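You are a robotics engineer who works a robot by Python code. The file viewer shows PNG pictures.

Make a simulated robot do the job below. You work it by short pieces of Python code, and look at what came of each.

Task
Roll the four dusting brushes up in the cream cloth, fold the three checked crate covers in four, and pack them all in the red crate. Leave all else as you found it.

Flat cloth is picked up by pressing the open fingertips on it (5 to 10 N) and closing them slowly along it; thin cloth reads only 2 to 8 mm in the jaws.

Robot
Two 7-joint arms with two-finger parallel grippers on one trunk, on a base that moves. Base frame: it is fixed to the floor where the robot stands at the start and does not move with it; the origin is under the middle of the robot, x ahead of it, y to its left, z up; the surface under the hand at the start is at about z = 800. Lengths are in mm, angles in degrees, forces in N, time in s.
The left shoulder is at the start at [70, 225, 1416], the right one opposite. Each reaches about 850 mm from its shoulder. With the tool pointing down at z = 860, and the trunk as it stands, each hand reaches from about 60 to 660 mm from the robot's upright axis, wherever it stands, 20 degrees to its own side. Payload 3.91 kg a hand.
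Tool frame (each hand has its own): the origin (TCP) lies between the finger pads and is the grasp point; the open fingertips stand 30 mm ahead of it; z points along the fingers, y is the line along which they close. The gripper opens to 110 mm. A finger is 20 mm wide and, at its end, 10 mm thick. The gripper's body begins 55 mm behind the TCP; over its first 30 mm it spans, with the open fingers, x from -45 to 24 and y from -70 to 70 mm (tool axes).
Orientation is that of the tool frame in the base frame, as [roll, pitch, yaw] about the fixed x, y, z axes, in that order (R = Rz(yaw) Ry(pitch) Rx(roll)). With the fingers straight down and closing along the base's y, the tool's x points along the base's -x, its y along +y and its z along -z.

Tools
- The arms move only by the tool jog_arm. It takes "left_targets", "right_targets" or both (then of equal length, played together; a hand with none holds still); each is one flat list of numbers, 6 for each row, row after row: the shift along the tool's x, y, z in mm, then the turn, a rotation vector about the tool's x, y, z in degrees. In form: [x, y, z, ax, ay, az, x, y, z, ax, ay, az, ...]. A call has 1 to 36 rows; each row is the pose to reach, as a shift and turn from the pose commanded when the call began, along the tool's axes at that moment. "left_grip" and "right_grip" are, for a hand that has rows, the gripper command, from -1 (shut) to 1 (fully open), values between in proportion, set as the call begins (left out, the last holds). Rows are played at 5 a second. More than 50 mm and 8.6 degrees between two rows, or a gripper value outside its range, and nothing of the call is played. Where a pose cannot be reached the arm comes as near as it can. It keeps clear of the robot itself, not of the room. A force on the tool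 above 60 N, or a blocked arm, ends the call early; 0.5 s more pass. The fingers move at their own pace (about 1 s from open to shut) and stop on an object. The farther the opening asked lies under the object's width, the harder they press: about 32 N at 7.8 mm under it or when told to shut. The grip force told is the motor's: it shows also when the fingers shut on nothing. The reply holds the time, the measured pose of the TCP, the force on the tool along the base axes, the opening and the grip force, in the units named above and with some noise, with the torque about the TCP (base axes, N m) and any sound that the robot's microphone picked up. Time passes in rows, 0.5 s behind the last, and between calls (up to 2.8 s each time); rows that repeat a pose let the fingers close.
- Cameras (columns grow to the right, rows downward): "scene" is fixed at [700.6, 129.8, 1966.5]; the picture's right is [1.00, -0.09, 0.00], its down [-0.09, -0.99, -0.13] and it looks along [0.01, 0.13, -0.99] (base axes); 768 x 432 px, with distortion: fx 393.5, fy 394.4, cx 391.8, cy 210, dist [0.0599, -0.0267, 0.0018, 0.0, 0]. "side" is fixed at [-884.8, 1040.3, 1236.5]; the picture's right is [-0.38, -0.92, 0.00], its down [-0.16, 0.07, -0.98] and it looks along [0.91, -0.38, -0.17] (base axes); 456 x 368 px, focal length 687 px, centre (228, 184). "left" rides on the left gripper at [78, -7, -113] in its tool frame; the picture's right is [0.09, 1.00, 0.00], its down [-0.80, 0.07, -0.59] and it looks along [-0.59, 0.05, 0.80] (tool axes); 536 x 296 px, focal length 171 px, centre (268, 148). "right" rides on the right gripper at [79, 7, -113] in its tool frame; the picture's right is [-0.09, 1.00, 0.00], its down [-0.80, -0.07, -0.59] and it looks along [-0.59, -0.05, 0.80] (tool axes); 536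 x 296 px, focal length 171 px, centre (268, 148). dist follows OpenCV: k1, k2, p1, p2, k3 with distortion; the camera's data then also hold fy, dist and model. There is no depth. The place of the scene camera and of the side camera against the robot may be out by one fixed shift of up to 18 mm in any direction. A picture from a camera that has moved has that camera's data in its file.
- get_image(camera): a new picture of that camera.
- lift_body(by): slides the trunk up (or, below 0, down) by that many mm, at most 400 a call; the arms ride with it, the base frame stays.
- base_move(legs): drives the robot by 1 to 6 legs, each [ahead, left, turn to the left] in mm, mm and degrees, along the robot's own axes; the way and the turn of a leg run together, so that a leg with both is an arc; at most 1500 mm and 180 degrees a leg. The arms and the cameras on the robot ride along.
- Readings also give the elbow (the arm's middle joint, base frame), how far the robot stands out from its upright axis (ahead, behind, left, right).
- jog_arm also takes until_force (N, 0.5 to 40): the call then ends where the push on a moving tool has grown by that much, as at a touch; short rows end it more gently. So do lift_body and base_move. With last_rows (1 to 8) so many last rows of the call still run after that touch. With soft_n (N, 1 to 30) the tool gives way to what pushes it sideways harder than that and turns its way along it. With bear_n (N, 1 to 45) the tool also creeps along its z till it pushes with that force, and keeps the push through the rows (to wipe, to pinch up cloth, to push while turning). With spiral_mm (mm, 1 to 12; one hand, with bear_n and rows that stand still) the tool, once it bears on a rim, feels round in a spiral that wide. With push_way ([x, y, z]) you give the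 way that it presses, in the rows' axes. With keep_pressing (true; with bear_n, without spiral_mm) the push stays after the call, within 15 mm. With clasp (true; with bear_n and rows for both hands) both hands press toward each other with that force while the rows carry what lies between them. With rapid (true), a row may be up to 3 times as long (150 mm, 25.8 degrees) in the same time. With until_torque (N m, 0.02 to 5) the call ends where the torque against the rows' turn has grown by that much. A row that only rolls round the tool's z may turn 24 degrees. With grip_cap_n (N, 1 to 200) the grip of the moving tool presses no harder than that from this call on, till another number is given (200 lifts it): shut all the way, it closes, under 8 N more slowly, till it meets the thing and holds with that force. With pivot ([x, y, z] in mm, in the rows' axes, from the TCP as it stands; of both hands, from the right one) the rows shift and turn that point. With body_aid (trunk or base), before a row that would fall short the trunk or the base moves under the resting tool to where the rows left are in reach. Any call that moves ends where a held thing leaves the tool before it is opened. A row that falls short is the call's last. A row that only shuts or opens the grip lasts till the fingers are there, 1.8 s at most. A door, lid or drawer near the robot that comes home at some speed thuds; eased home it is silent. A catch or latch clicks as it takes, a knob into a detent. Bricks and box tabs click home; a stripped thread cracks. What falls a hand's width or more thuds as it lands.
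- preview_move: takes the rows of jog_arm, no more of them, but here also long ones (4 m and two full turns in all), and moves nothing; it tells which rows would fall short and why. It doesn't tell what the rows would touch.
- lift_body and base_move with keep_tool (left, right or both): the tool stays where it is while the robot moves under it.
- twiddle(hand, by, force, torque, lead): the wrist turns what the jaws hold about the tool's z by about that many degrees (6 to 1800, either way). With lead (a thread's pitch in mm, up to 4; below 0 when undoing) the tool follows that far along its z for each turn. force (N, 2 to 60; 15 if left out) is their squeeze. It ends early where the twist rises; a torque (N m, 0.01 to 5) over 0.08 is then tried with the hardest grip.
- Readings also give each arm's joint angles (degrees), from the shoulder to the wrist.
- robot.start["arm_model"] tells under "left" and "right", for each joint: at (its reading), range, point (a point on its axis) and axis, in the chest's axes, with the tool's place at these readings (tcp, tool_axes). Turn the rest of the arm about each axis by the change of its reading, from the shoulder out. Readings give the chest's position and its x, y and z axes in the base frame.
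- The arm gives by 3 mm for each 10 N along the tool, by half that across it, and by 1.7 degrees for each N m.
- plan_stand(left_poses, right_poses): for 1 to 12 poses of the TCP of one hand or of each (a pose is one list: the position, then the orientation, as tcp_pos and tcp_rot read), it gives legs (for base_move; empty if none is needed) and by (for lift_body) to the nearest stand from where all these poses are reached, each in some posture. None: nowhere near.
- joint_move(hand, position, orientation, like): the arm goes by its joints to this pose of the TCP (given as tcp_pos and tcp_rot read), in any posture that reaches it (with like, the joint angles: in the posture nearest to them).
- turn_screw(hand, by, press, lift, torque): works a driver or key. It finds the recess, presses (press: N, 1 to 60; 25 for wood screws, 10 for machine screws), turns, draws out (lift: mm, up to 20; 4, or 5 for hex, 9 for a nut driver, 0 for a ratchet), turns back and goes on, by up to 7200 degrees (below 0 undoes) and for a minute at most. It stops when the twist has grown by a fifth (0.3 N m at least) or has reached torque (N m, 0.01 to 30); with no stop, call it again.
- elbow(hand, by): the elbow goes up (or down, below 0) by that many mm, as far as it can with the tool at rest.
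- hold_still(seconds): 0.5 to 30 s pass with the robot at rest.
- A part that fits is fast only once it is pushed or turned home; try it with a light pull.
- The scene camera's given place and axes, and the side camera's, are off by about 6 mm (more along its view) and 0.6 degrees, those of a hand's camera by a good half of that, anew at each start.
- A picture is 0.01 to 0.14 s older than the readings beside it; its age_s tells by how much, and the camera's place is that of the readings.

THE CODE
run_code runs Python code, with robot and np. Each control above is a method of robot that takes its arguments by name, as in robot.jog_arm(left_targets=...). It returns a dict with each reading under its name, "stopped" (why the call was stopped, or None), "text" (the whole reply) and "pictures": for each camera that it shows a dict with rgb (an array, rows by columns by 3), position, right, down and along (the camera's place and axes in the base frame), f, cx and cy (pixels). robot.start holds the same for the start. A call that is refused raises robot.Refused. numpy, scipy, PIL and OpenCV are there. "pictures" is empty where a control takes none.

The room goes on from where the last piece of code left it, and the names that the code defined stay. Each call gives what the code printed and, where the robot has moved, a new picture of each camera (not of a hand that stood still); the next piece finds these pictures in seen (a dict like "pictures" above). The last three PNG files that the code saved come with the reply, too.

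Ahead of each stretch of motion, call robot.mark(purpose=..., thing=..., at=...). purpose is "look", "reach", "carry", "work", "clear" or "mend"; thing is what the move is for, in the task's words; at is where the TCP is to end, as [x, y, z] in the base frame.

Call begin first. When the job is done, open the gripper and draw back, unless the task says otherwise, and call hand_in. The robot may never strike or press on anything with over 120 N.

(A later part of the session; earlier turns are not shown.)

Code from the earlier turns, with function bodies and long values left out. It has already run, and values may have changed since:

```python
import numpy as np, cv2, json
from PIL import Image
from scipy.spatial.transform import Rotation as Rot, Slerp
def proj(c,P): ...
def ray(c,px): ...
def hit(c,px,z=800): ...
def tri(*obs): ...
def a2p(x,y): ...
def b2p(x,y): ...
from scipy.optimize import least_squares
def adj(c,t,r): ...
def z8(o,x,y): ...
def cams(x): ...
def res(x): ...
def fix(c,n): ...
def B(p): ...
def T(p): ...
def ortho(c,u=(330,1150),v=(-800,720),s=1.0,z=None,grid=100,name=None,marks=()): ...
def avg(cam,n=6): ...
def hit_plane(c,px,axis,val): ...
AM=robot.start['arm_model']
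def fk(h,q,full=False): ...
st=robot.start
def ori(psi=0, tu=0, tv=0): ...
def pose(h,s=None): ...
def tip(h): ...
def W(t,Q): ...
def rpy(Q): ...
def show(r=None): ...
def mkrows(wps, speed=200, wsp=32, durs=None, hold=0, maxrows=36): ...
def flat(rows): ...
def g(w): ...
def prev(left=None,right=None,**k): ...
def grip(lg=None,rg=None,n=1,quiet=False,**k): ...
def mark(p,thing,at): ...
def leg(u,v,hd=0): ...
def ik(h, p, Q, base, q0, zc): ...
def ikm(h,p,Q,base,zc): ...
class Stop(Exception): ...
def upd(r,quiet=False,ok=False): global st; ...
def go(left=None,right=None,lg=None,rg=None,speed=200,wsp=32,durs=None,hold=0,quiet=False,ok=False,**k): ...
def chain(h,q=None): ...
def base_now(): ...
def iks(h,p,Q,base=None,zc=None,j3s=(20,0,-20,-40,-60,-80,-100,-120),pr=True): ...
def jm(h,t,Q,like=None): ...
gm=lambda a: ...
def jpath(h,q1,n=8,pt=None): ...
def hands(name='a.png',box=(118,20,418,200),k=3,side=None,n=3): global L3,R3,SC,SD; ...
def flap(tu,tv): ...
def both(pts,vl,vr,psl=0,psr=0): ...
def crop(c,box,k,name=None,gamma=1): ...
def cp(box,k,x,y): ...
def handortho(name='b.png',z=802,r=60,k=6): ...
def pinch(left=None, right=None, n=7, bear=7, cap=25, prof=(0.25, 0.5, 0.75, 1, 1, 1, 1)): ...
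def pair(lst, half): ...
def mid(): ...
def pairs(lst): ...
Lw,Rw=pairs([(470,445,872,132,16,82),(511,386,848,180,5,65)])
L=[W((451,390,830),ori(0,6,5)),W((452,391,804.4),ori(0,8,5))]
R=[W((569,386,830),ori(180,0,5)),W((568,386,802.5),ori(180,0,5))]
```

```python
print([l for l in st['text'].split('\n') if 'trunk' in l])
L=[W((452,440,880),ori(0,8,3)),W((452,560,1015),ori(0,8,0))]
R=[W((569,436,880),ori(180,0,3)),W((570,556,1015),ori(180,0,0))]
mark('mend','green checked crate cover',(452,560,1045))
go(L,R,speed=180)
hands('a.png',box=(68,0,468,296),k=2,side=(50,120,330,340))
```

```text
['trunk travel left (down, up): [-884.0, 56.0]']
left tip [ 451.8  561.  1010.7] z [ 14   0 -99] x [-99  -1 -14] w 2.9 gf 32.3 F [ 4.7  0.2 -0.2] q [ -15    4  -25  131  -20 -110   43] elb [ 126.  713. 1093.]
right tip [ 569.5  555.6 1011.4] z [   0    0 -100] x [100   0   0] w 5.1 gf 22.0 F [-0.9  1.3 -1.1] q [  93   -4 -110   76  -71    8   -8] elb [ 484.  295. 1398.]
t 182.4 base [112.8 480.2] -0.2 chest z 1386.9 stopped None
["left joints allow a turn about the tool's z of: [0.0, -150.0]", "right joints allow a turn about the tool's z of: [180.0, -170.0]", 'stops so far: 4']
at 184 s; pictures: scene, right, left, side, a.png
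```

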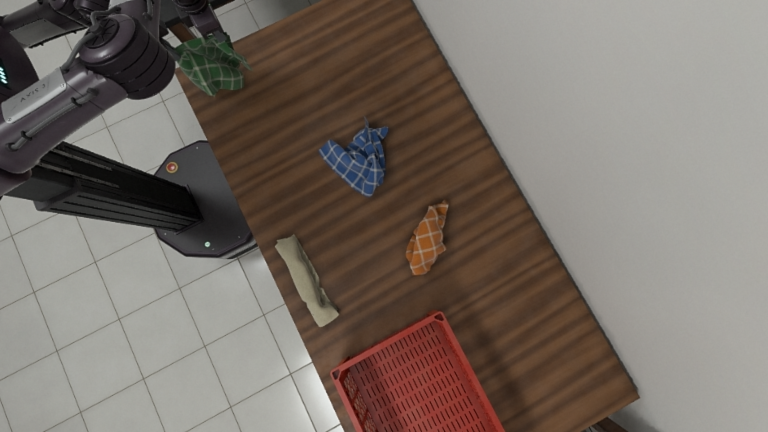

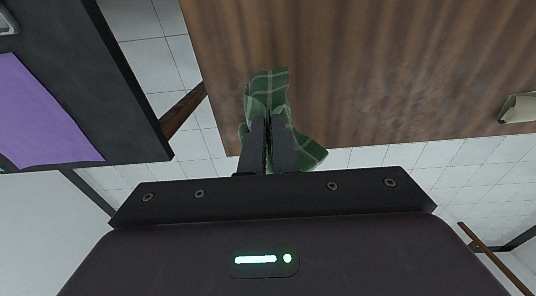

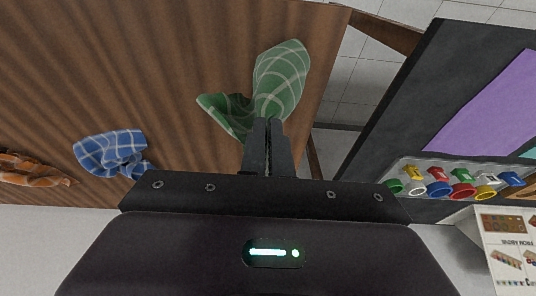

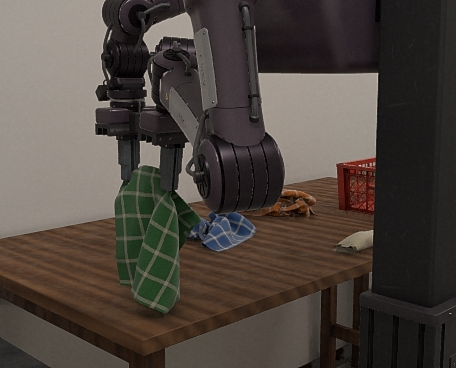

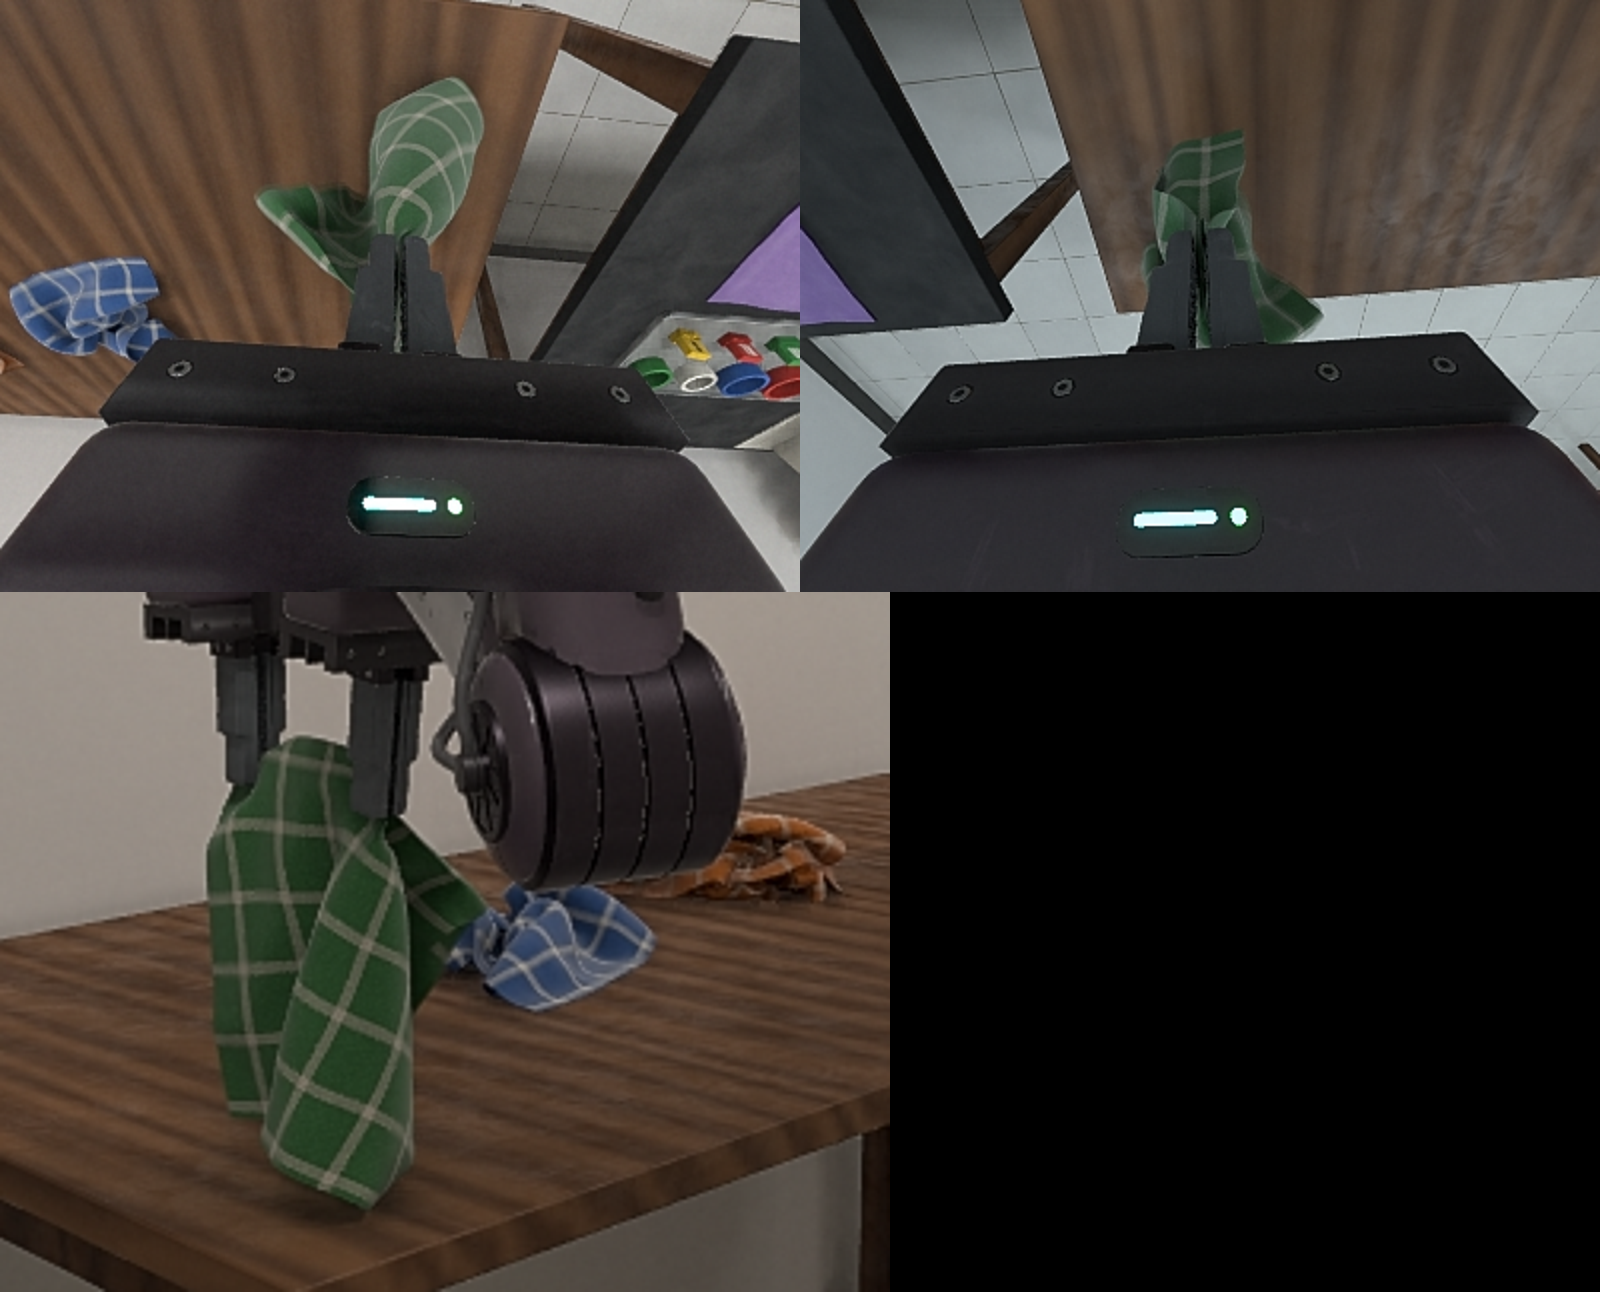

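```python
R3=avg('right',10);L3=avg('left',10);SD=avg('side',10);SC=avg('scene',10)
I=Image.new('RGB',(1800,1000))
I.paste(crop(L3,(185,25,325,175),6.4,gamma=.7),(0,0));I.paste(crop(R3,(215,50,345,185),6.9,gamma=.7),(900,0));I.save('a.png')
I=Image.new('RGB',(1800,1100))
I.paste(crop(SD,(100,155,215,325),6.4,gamma=.6),(0,0));I.paste(crop(SC,(165,10,265,110),10,gamma=.6),(760,0));I.save('b.png')
print(T(R3['position']),T(L3['position']),T(SD['position']))
print(T(tri((L3,(196.5,98)),(SD,(203,220)),(R3,(329,154)))[0]) if isinstance(tri((L3,(196.5,98)),(SD,(203,220))),tuple) else T(tri((L3,(196.5,98)),(SD,(203,220)),(R3,(329,154)))))
```

```text
[ 648.5  548.9 1154.3] [ 354.4  553.5 1142.3] [-434.8 1289.9 1219.4]
[470.2 467.8 938.6]
at 184 s; pictures: a.png, b.png
```

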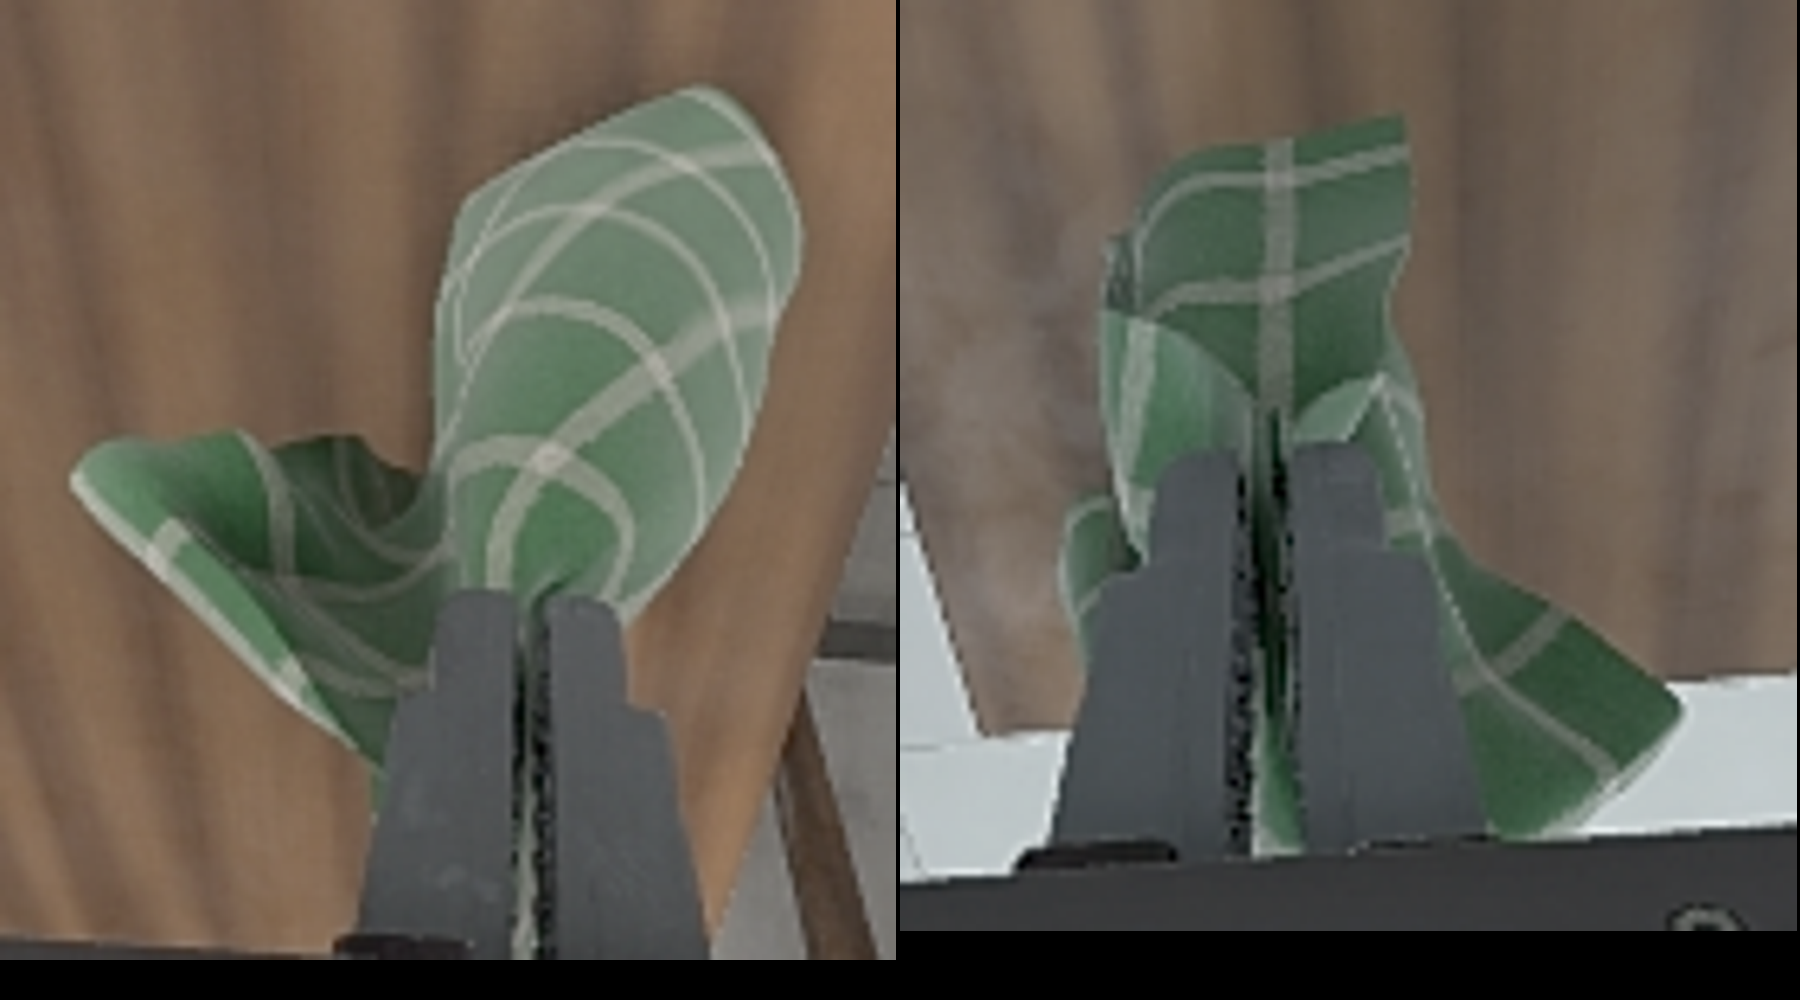

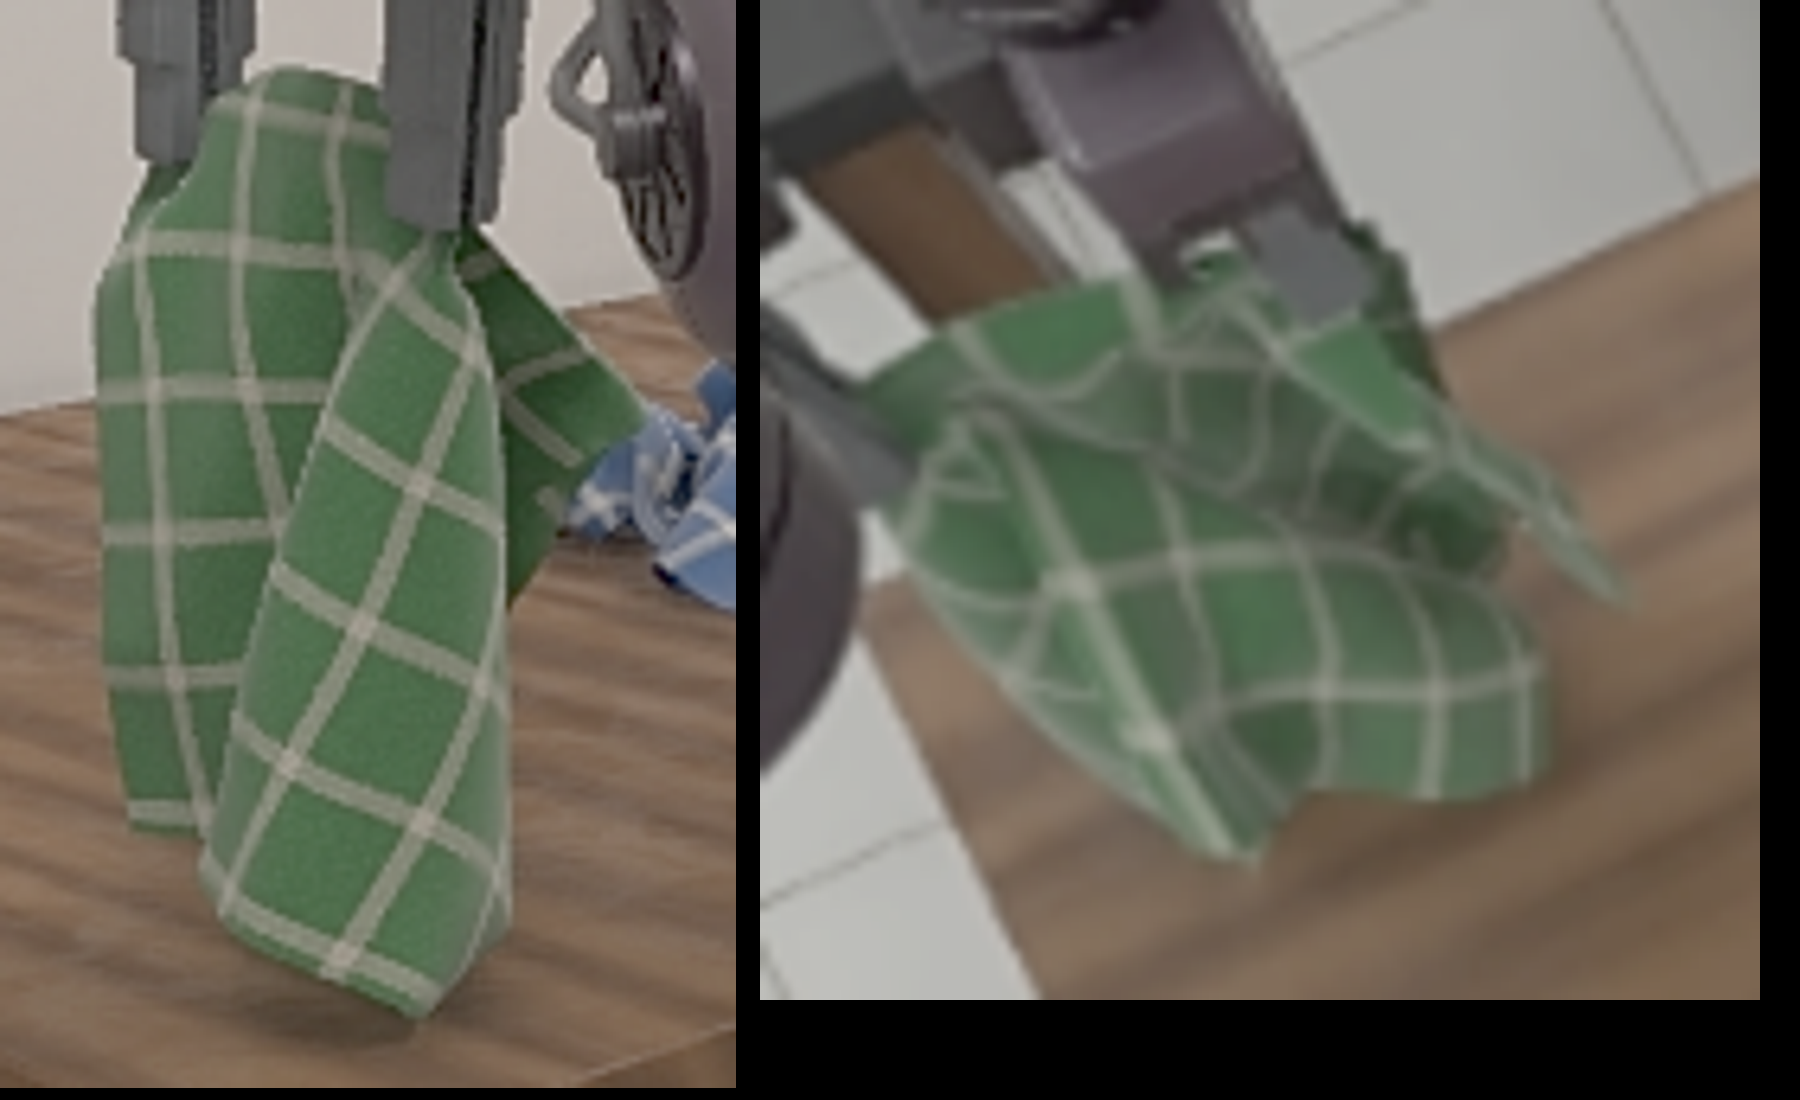

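```python
def ik1(h,p,Q,q0,base=None,zc=None,w=.3):
    base=base or base_now();zc=zc or st['chest position'][2]
    C=Rot.from_euler('z',base[2],degrees=True).as_matrix();o=np.array([base[0],base[1],zc])+C@[4,2,0]
    pc=C.T@(p-o);Qc=C.T@Q;rg=np.array(AM[h]['range'])
    def f(q):
        P,M=fk(h,q);return np.r_[P-pc,Rot.from_matrix(M@Qc.T).as_rotvec(degrees=True)*5,(q-q0)*.02]
    s=least_squares(f,np.clip(q0,rg[:,0]+1.1,rg[:,1]-1.1),bounds=(rg[:,0]+1,rg[:,1]-1),max_nfev=60)
    return s.x,np.linalg.norm(s.fun[:6]),C@fk(h,s.x,True)[2][3]+o
def track(h,wps,n=3,q0=None,**k):
    q=np.array(st[h+'_joint angles'],float) if q0 is None else np.array(q0,float);p0,Q0=pose(h)
    for p,Q in wps:
        rv=Rot.from_matrix(Q0.T@Q).as_rotvec()
        for s in np.arange(1,n+1)/n:
            q,e,el=ik1(h,p0+(p-p0)*s,Q0@Rot.from_rotvec(rv*s).as_matrix(),q,**k)
            print(h[0],q.round().astype(int),round(e,1),el.round())
        p0,Q0=p,Q
    return q
L=[W((600,545,1000),ori(-20,25,0)),W((690,510,985),ori(-60,28,0)),W((640,490,900),ori(-85,32,0)),W((545,480,822),ori(-90,35,0))]
R=[W((705,490,1000),ori(160,5,0)),W((745,403,985),ori(120,15,0)),W((648,368,900),ori(95,28,0)),W((545,358,822),ori(90,35,0))]
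track('left',L,2);track('right',R,2)
r=prev(L,R,wsp=36)
```

```text
l [  -4    5  -24  121  -24 -101   38] 0.0 [ 181.  723. 1088.]
l [  6  10 -27 111 -26 -90  36] 0.0 [ 235.  746. 1095.]
l [ 16   9 -30 100 -34 -86  25] 0.0 [ 282.  741. 1106.]
l [ 26   9 -35  88 -39 -79  14] 0.0 [ 331.  740. 1129.]
l [ 29  17 -50  89 -34 -72  12] 0.0 [ 337.  774. 1139.]
l [ 34  21 -67  87 -25 -67   7] 0.0 [ 350.  792. 1154.]
l [ 36  23 -83  89 -14 -66   8] 0.0 [ 353.  803. 1161.]
l [ 39  22 -98  88  -2 -66  10] 0.0 [ 361.  797. 1164.]
r [  92   -4 -113   64  -69   10  -11] 0.0 [ 480.  290. 1390.]
r [  90   -6 -117   48  -67   13  -12] 0.0 [ 478.  301. 1378.]
r [  88    4 -112   56  -64    3    5] 0.0 [ 482.  250. 1371.]
r [  86   11 -109   60  -61   -5   20] 0.0 [ 478.  211. 1361.]
r [  81   23 -109   80  -53  -22   37] 0.0 [ 461.  153. 1336.]
r [  74   30 -112   91  -43  -38   47] 0.0 [ 439.  118. 1306.]
r [  70   32 -120   97  -30  -47   47] 0.0 [ 427.  109. 1287.]
r [  67   29 -132   98  -13  -56   46] 0.0 [ 425.  120. 1271.]
19 rows: every row is in reach
at 184 s; pictures: scene, side
```

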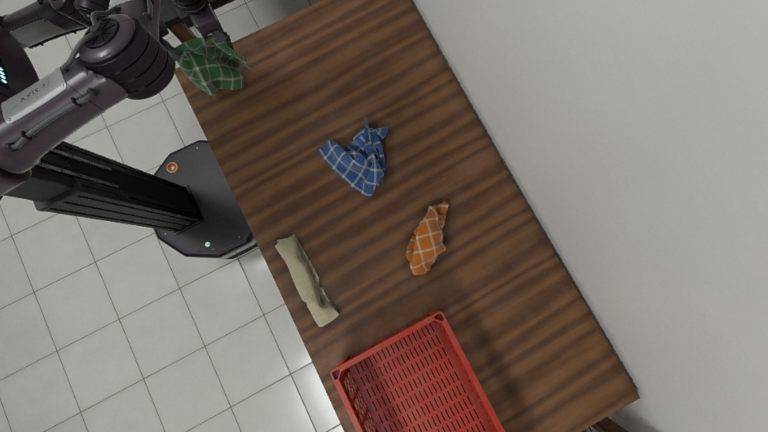

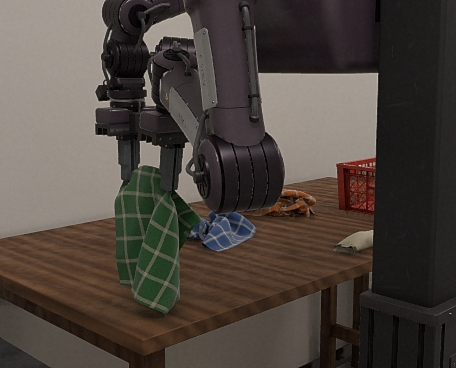

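```python
L=[W((590,560,1008),ori(-20,25,0)),W((668,572,1005),ori(-60,26,0)),W((690,575,1000),ori(-90,26,0))]
R=[W((700,510,1008),ori(160,5,0)),W((725,467,1005),ori(120,15,0)),W((690,453,1000),ori(90,24,0))]
mark('mend','green checked crate cover',(677,575,1027))
go(L,R,wsp=38)
hands('a.png',box=(68,0,468,296),k=2,side=(0,120,280,340))
```

```text
left tip [690.1 573.5 999.7] z [ 44   0 -90] x [  0 100   0] w 2.9 gf 31.8 F [ 1.6 -2.1 -1.7] q [ 22   8 -19  93 -60 -82 -10] elb [ 316.  740. 1120.]
right tip [ 690.2  453.2 1000. ] z [ 41   0 -91] x [   0 -100    0] w 4.8 gf 21.6 F [2.7 0.4 0.4] q [  82   16 -101   83  -66  -28   64] elb [ 477.  189. 1346.]
t 187.2 base [112.8 480.2] -0.2 chest z 1389.0 stopped None
["left joints allow a turn about the tool's z of: [160.0, -160.0]", "right joints allow a turn about the tool's z of: [150.0, -170.0]", 'stops so far: 4']
at 188 s; pictures: scene, right, left, side, a.png
```

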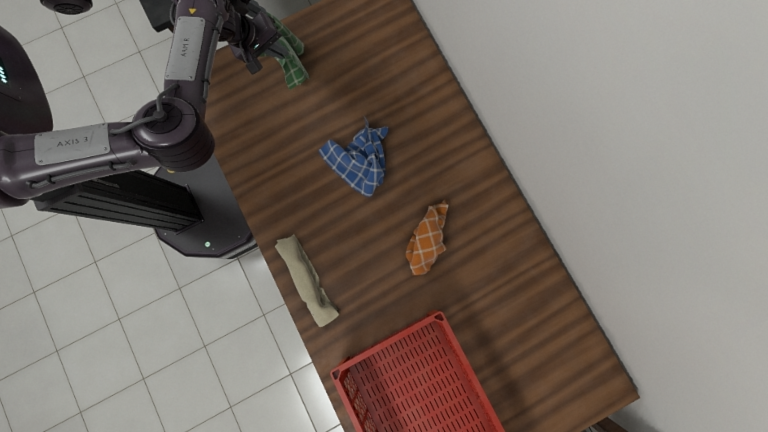

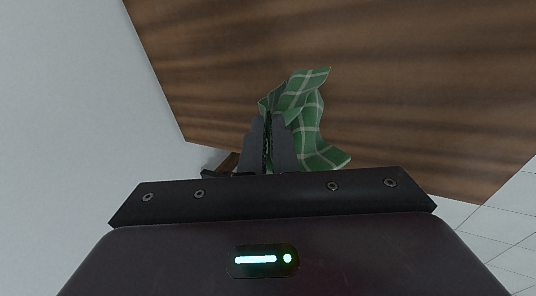

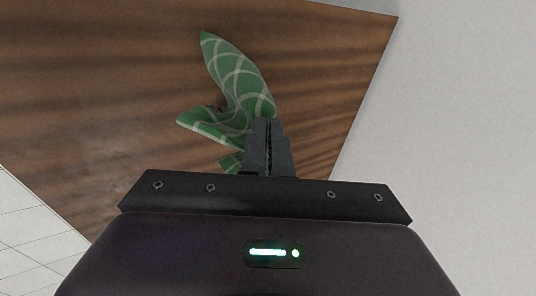

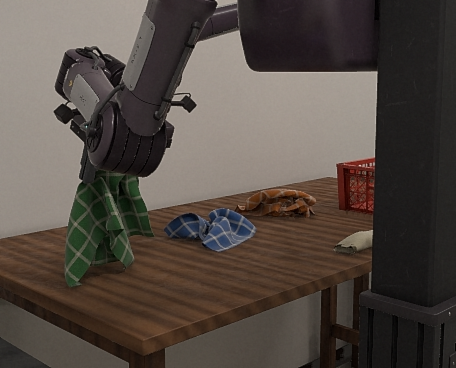

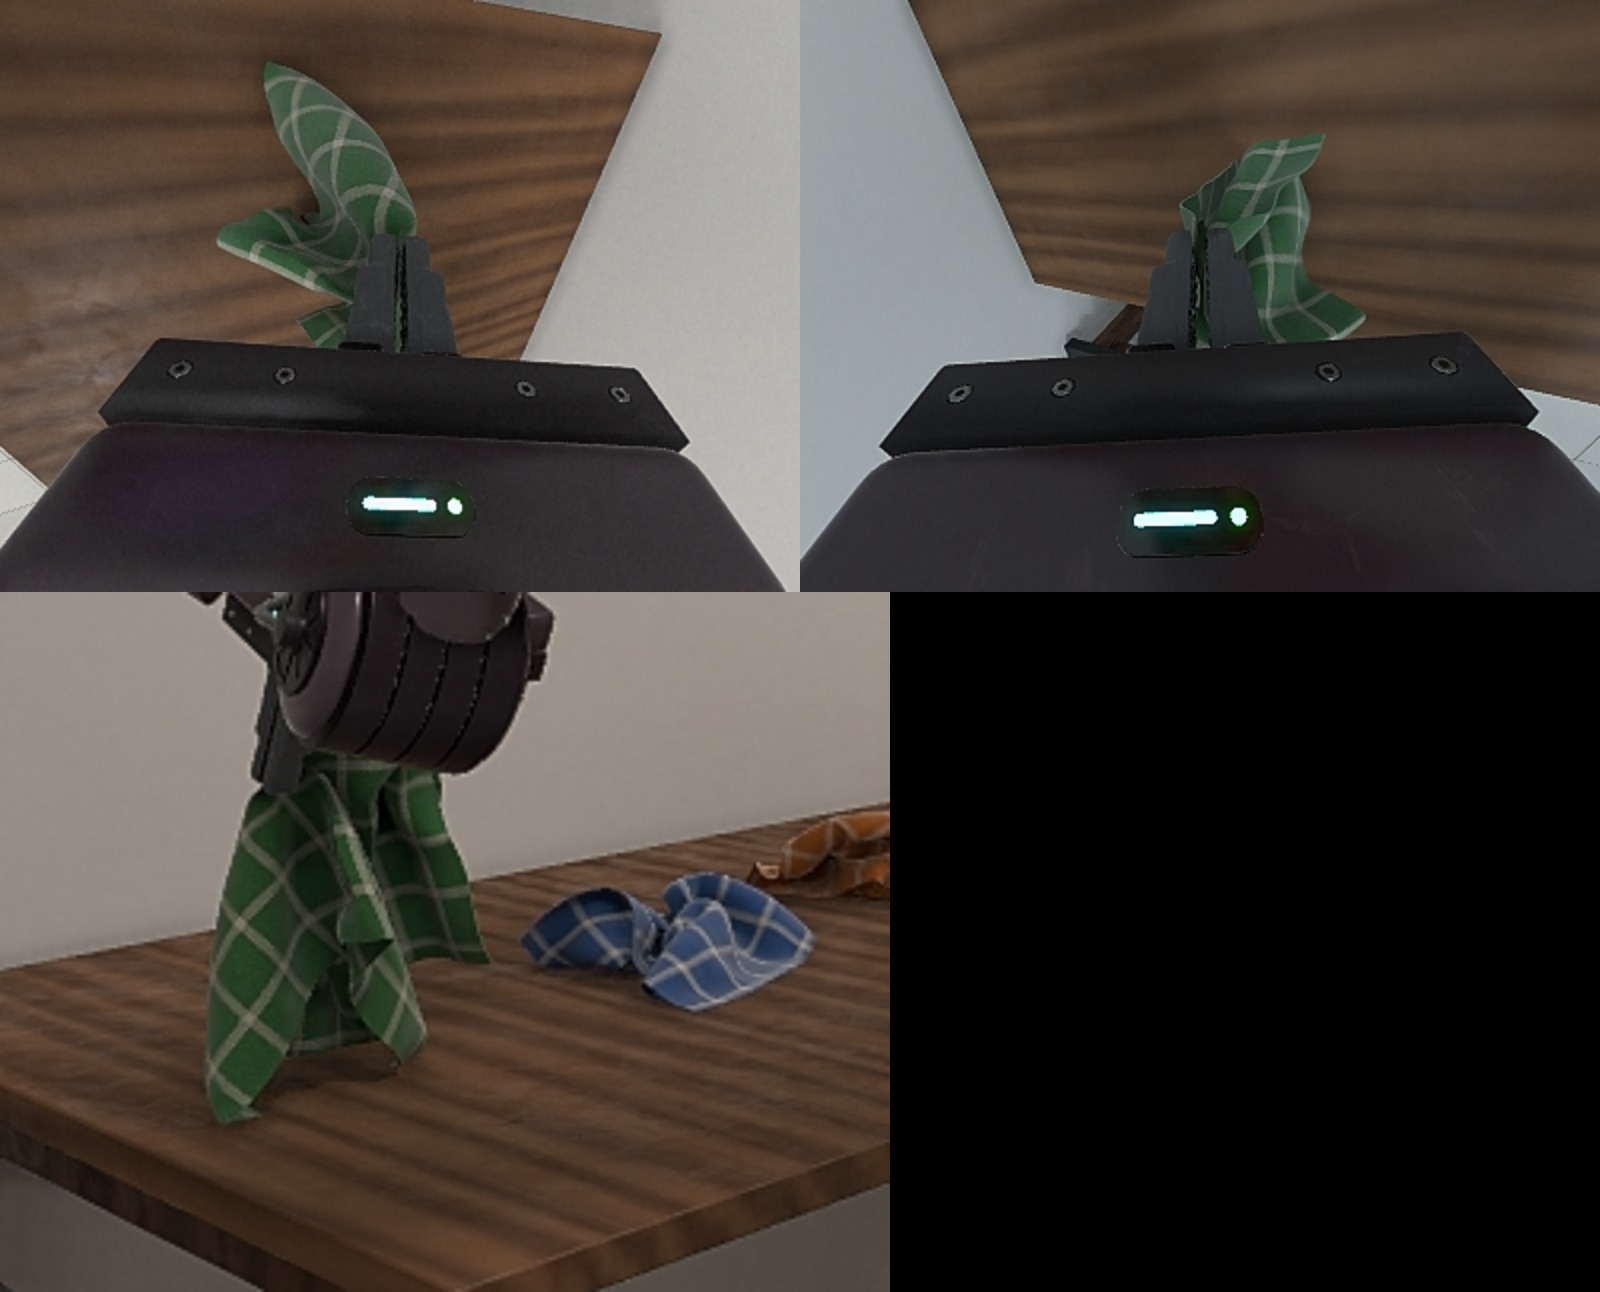

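```python
Lw,Rw=pairs([(655,478,935,82,22,61),(600,425,852,72,18,61)])
track('left',Lw,1);track('right',Rw,1)
mark('mend','green checked crate cover',(610,486,880))
go(Lw,Rw,speed=150)
hands('a.png',box=(68,0,468,296),k=2,side=(0,140,280,340))
```

```text
l [ 23  12 -32  85 -51 -72 -15] 0.0 [ 316.  758. 1126.]
l [ 25  12 -47  76 -40 -62 -22] 0.0 [ 320.  751. 1127.]
r [  75   19 -104   85  -62  -33   70] 0.0 [ 461.  171. 1312.]
r [  67   25 -109   87  -55  -37   76] 0.0 [ 436.  142. 1272.]
left tip [619.  484.  852.4] z [ 30  -9 -95] x [31 95  0] w 2.9 gf 32.1 F [ 2.6 -2.4 -1.5] q [ 25  13 -49  78 -41 -62 -19] elb [ 323.  757. 1127.]
right tip [581.1 366.6 851.8] z [ 29  -9 -95] x [-31 -95  -1] w 4.8 gf 21.3 F [1.8 1.  1.1] q [  66   26 -108   89  -56  -38   76] elb [ 438.  137. 1271.]
t 190.7 base [112.8 480.2] -0.2 chest z 1389.2 stopped None
["left joints allow a turn about the tool's z of: [170.0, -150.0]", "right joints allow a turn about the tool's z of: [150.0, -170.0]", 'stops so far: 4']
at 191 s; pictures: scene, right, left, side, a.png
```

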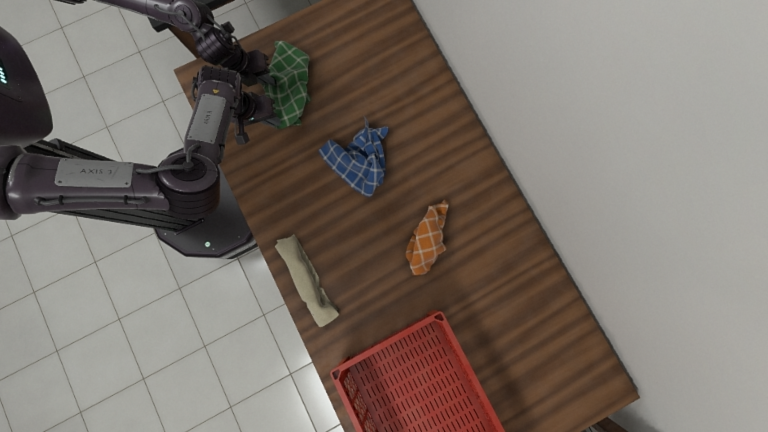

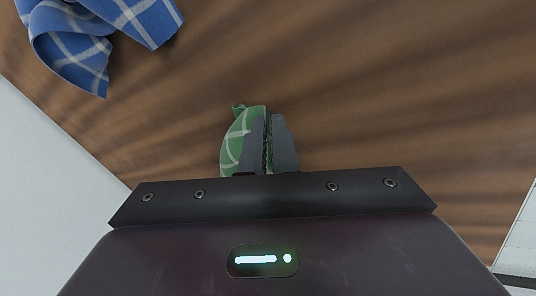

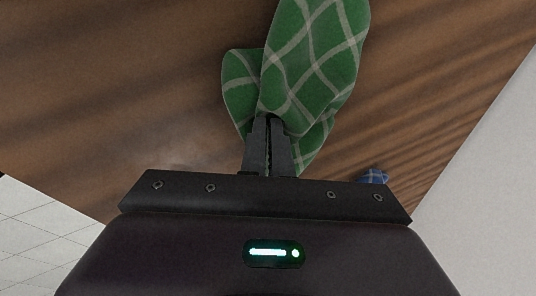

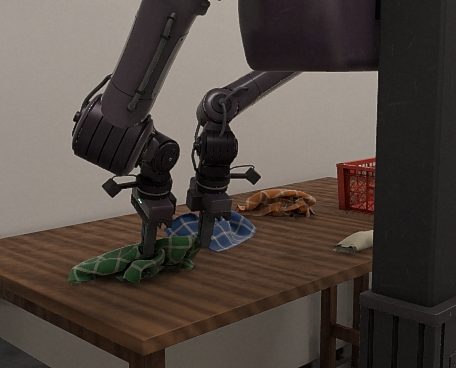

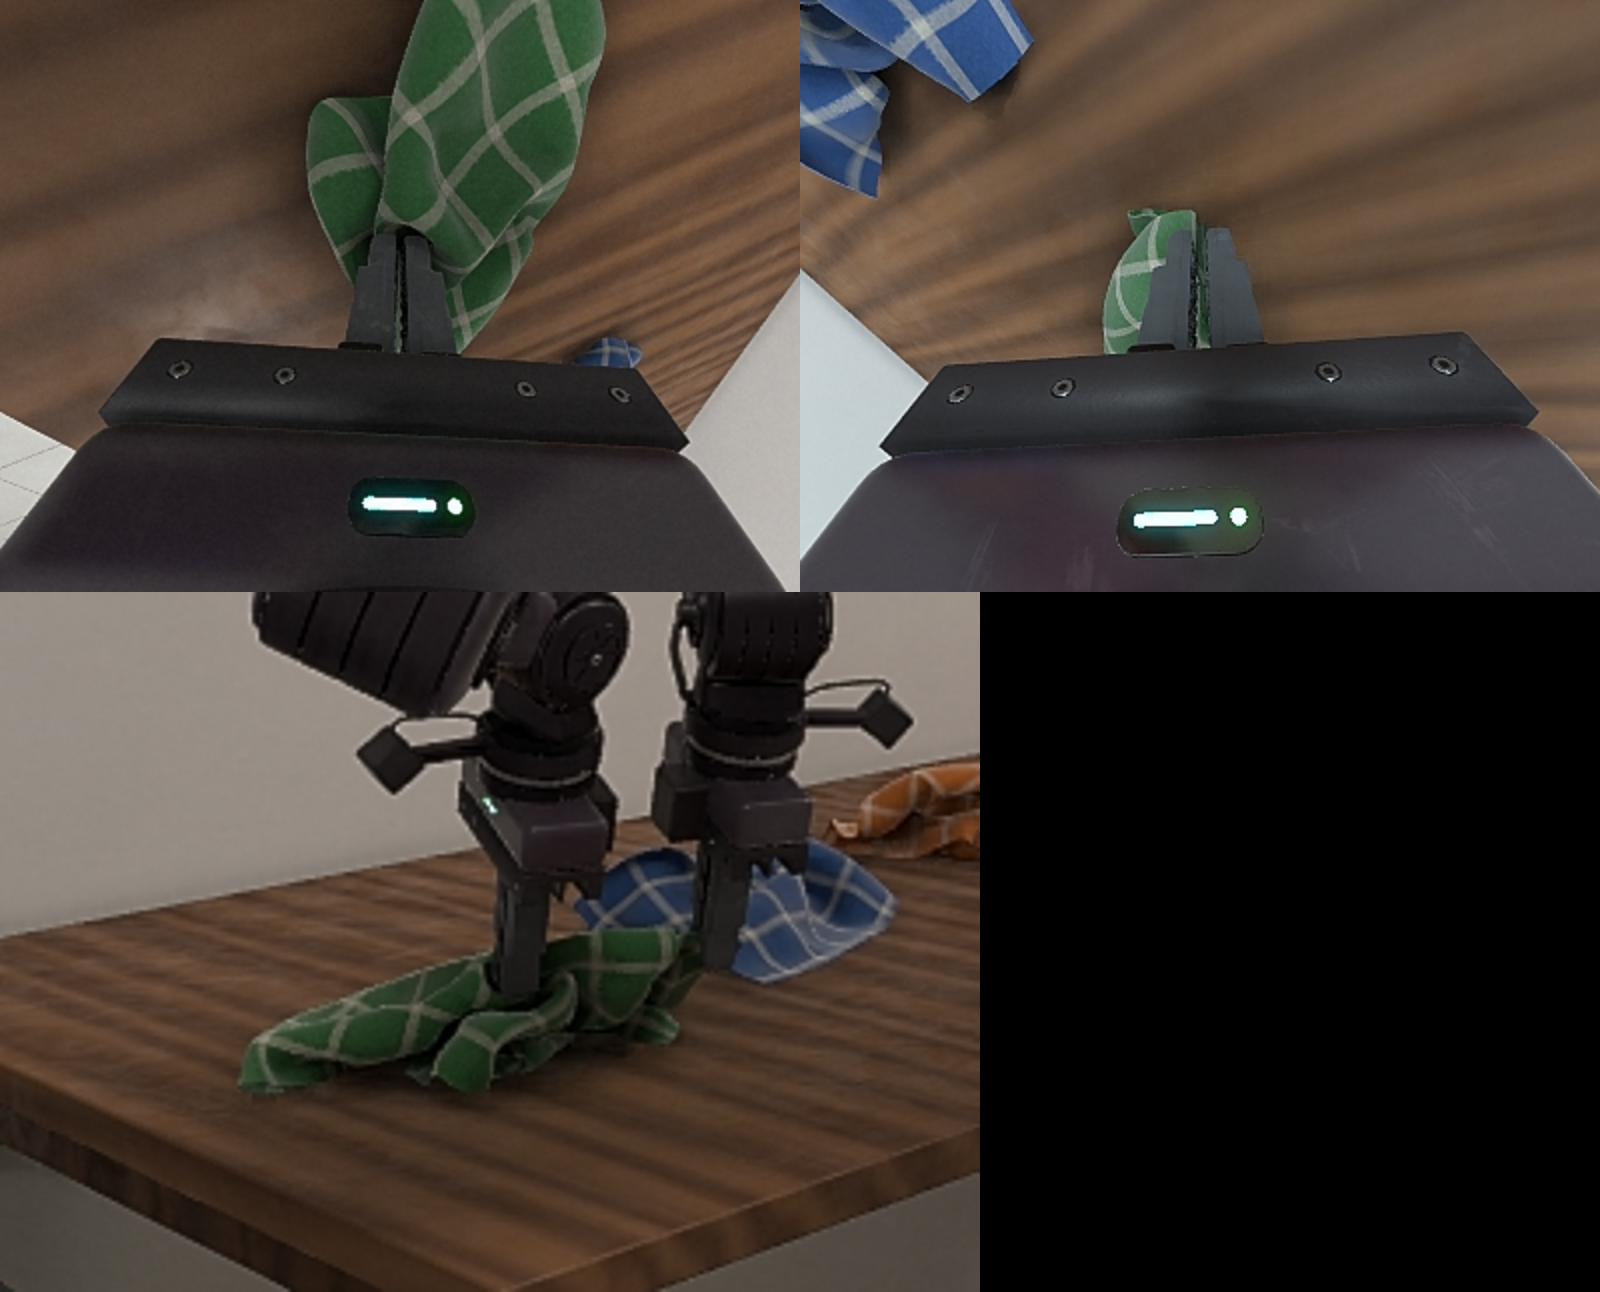

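```python
mark('mend','green checked crate cover',(595,525,920))
L=[W((618,484,856),pose('left')[1]),W((608,497,885),ori(-100,14,0)),W((598,522,892),ori(-90,8,0))]
go(L,lg=40,durs=[.55,.45,.5])
hands('a.png',box=(68,0,468,296),k=2,side=(40,180,240,320),n=6)
I=Image.new('RGB',(1800,900))
I.paste(ortho(SC,(500,800),(340,640),3,z=820,grid=50),(0,0));I.paste(ortho(L3,(500,800),(340,640),3,z=820,grid=50),(900,0));I.save('b.png')
```

```text
left tip [598.1 521.5 892.3] z [ 14   0 -99] x [  0 100   0] w 39.8 gf 0.1 F [ 2.2 -2.  -0.6] q [ 15   1 -22  82 -58 -86 -10] elb [ 282.  698. 1105.]
right tip [581.2 366.5 851.9] z [ 29  -9 -95] x [-31 -95  -1] w 4.8 gf 21.0 F [1.6 1.1 1.3] q [  66   26 -108   89  -56  -38   76] elb [ 438.  137. 1271.]
t 193.4 base [112.8 480.2] -0.2 chest z 1389.2 stopped None
["left joints allow a turn about the tool's z of: [260.0, -250.0]", 'stops so far: 4']
at 193 s; pictures: scene, left, side, a.png, b.png
```

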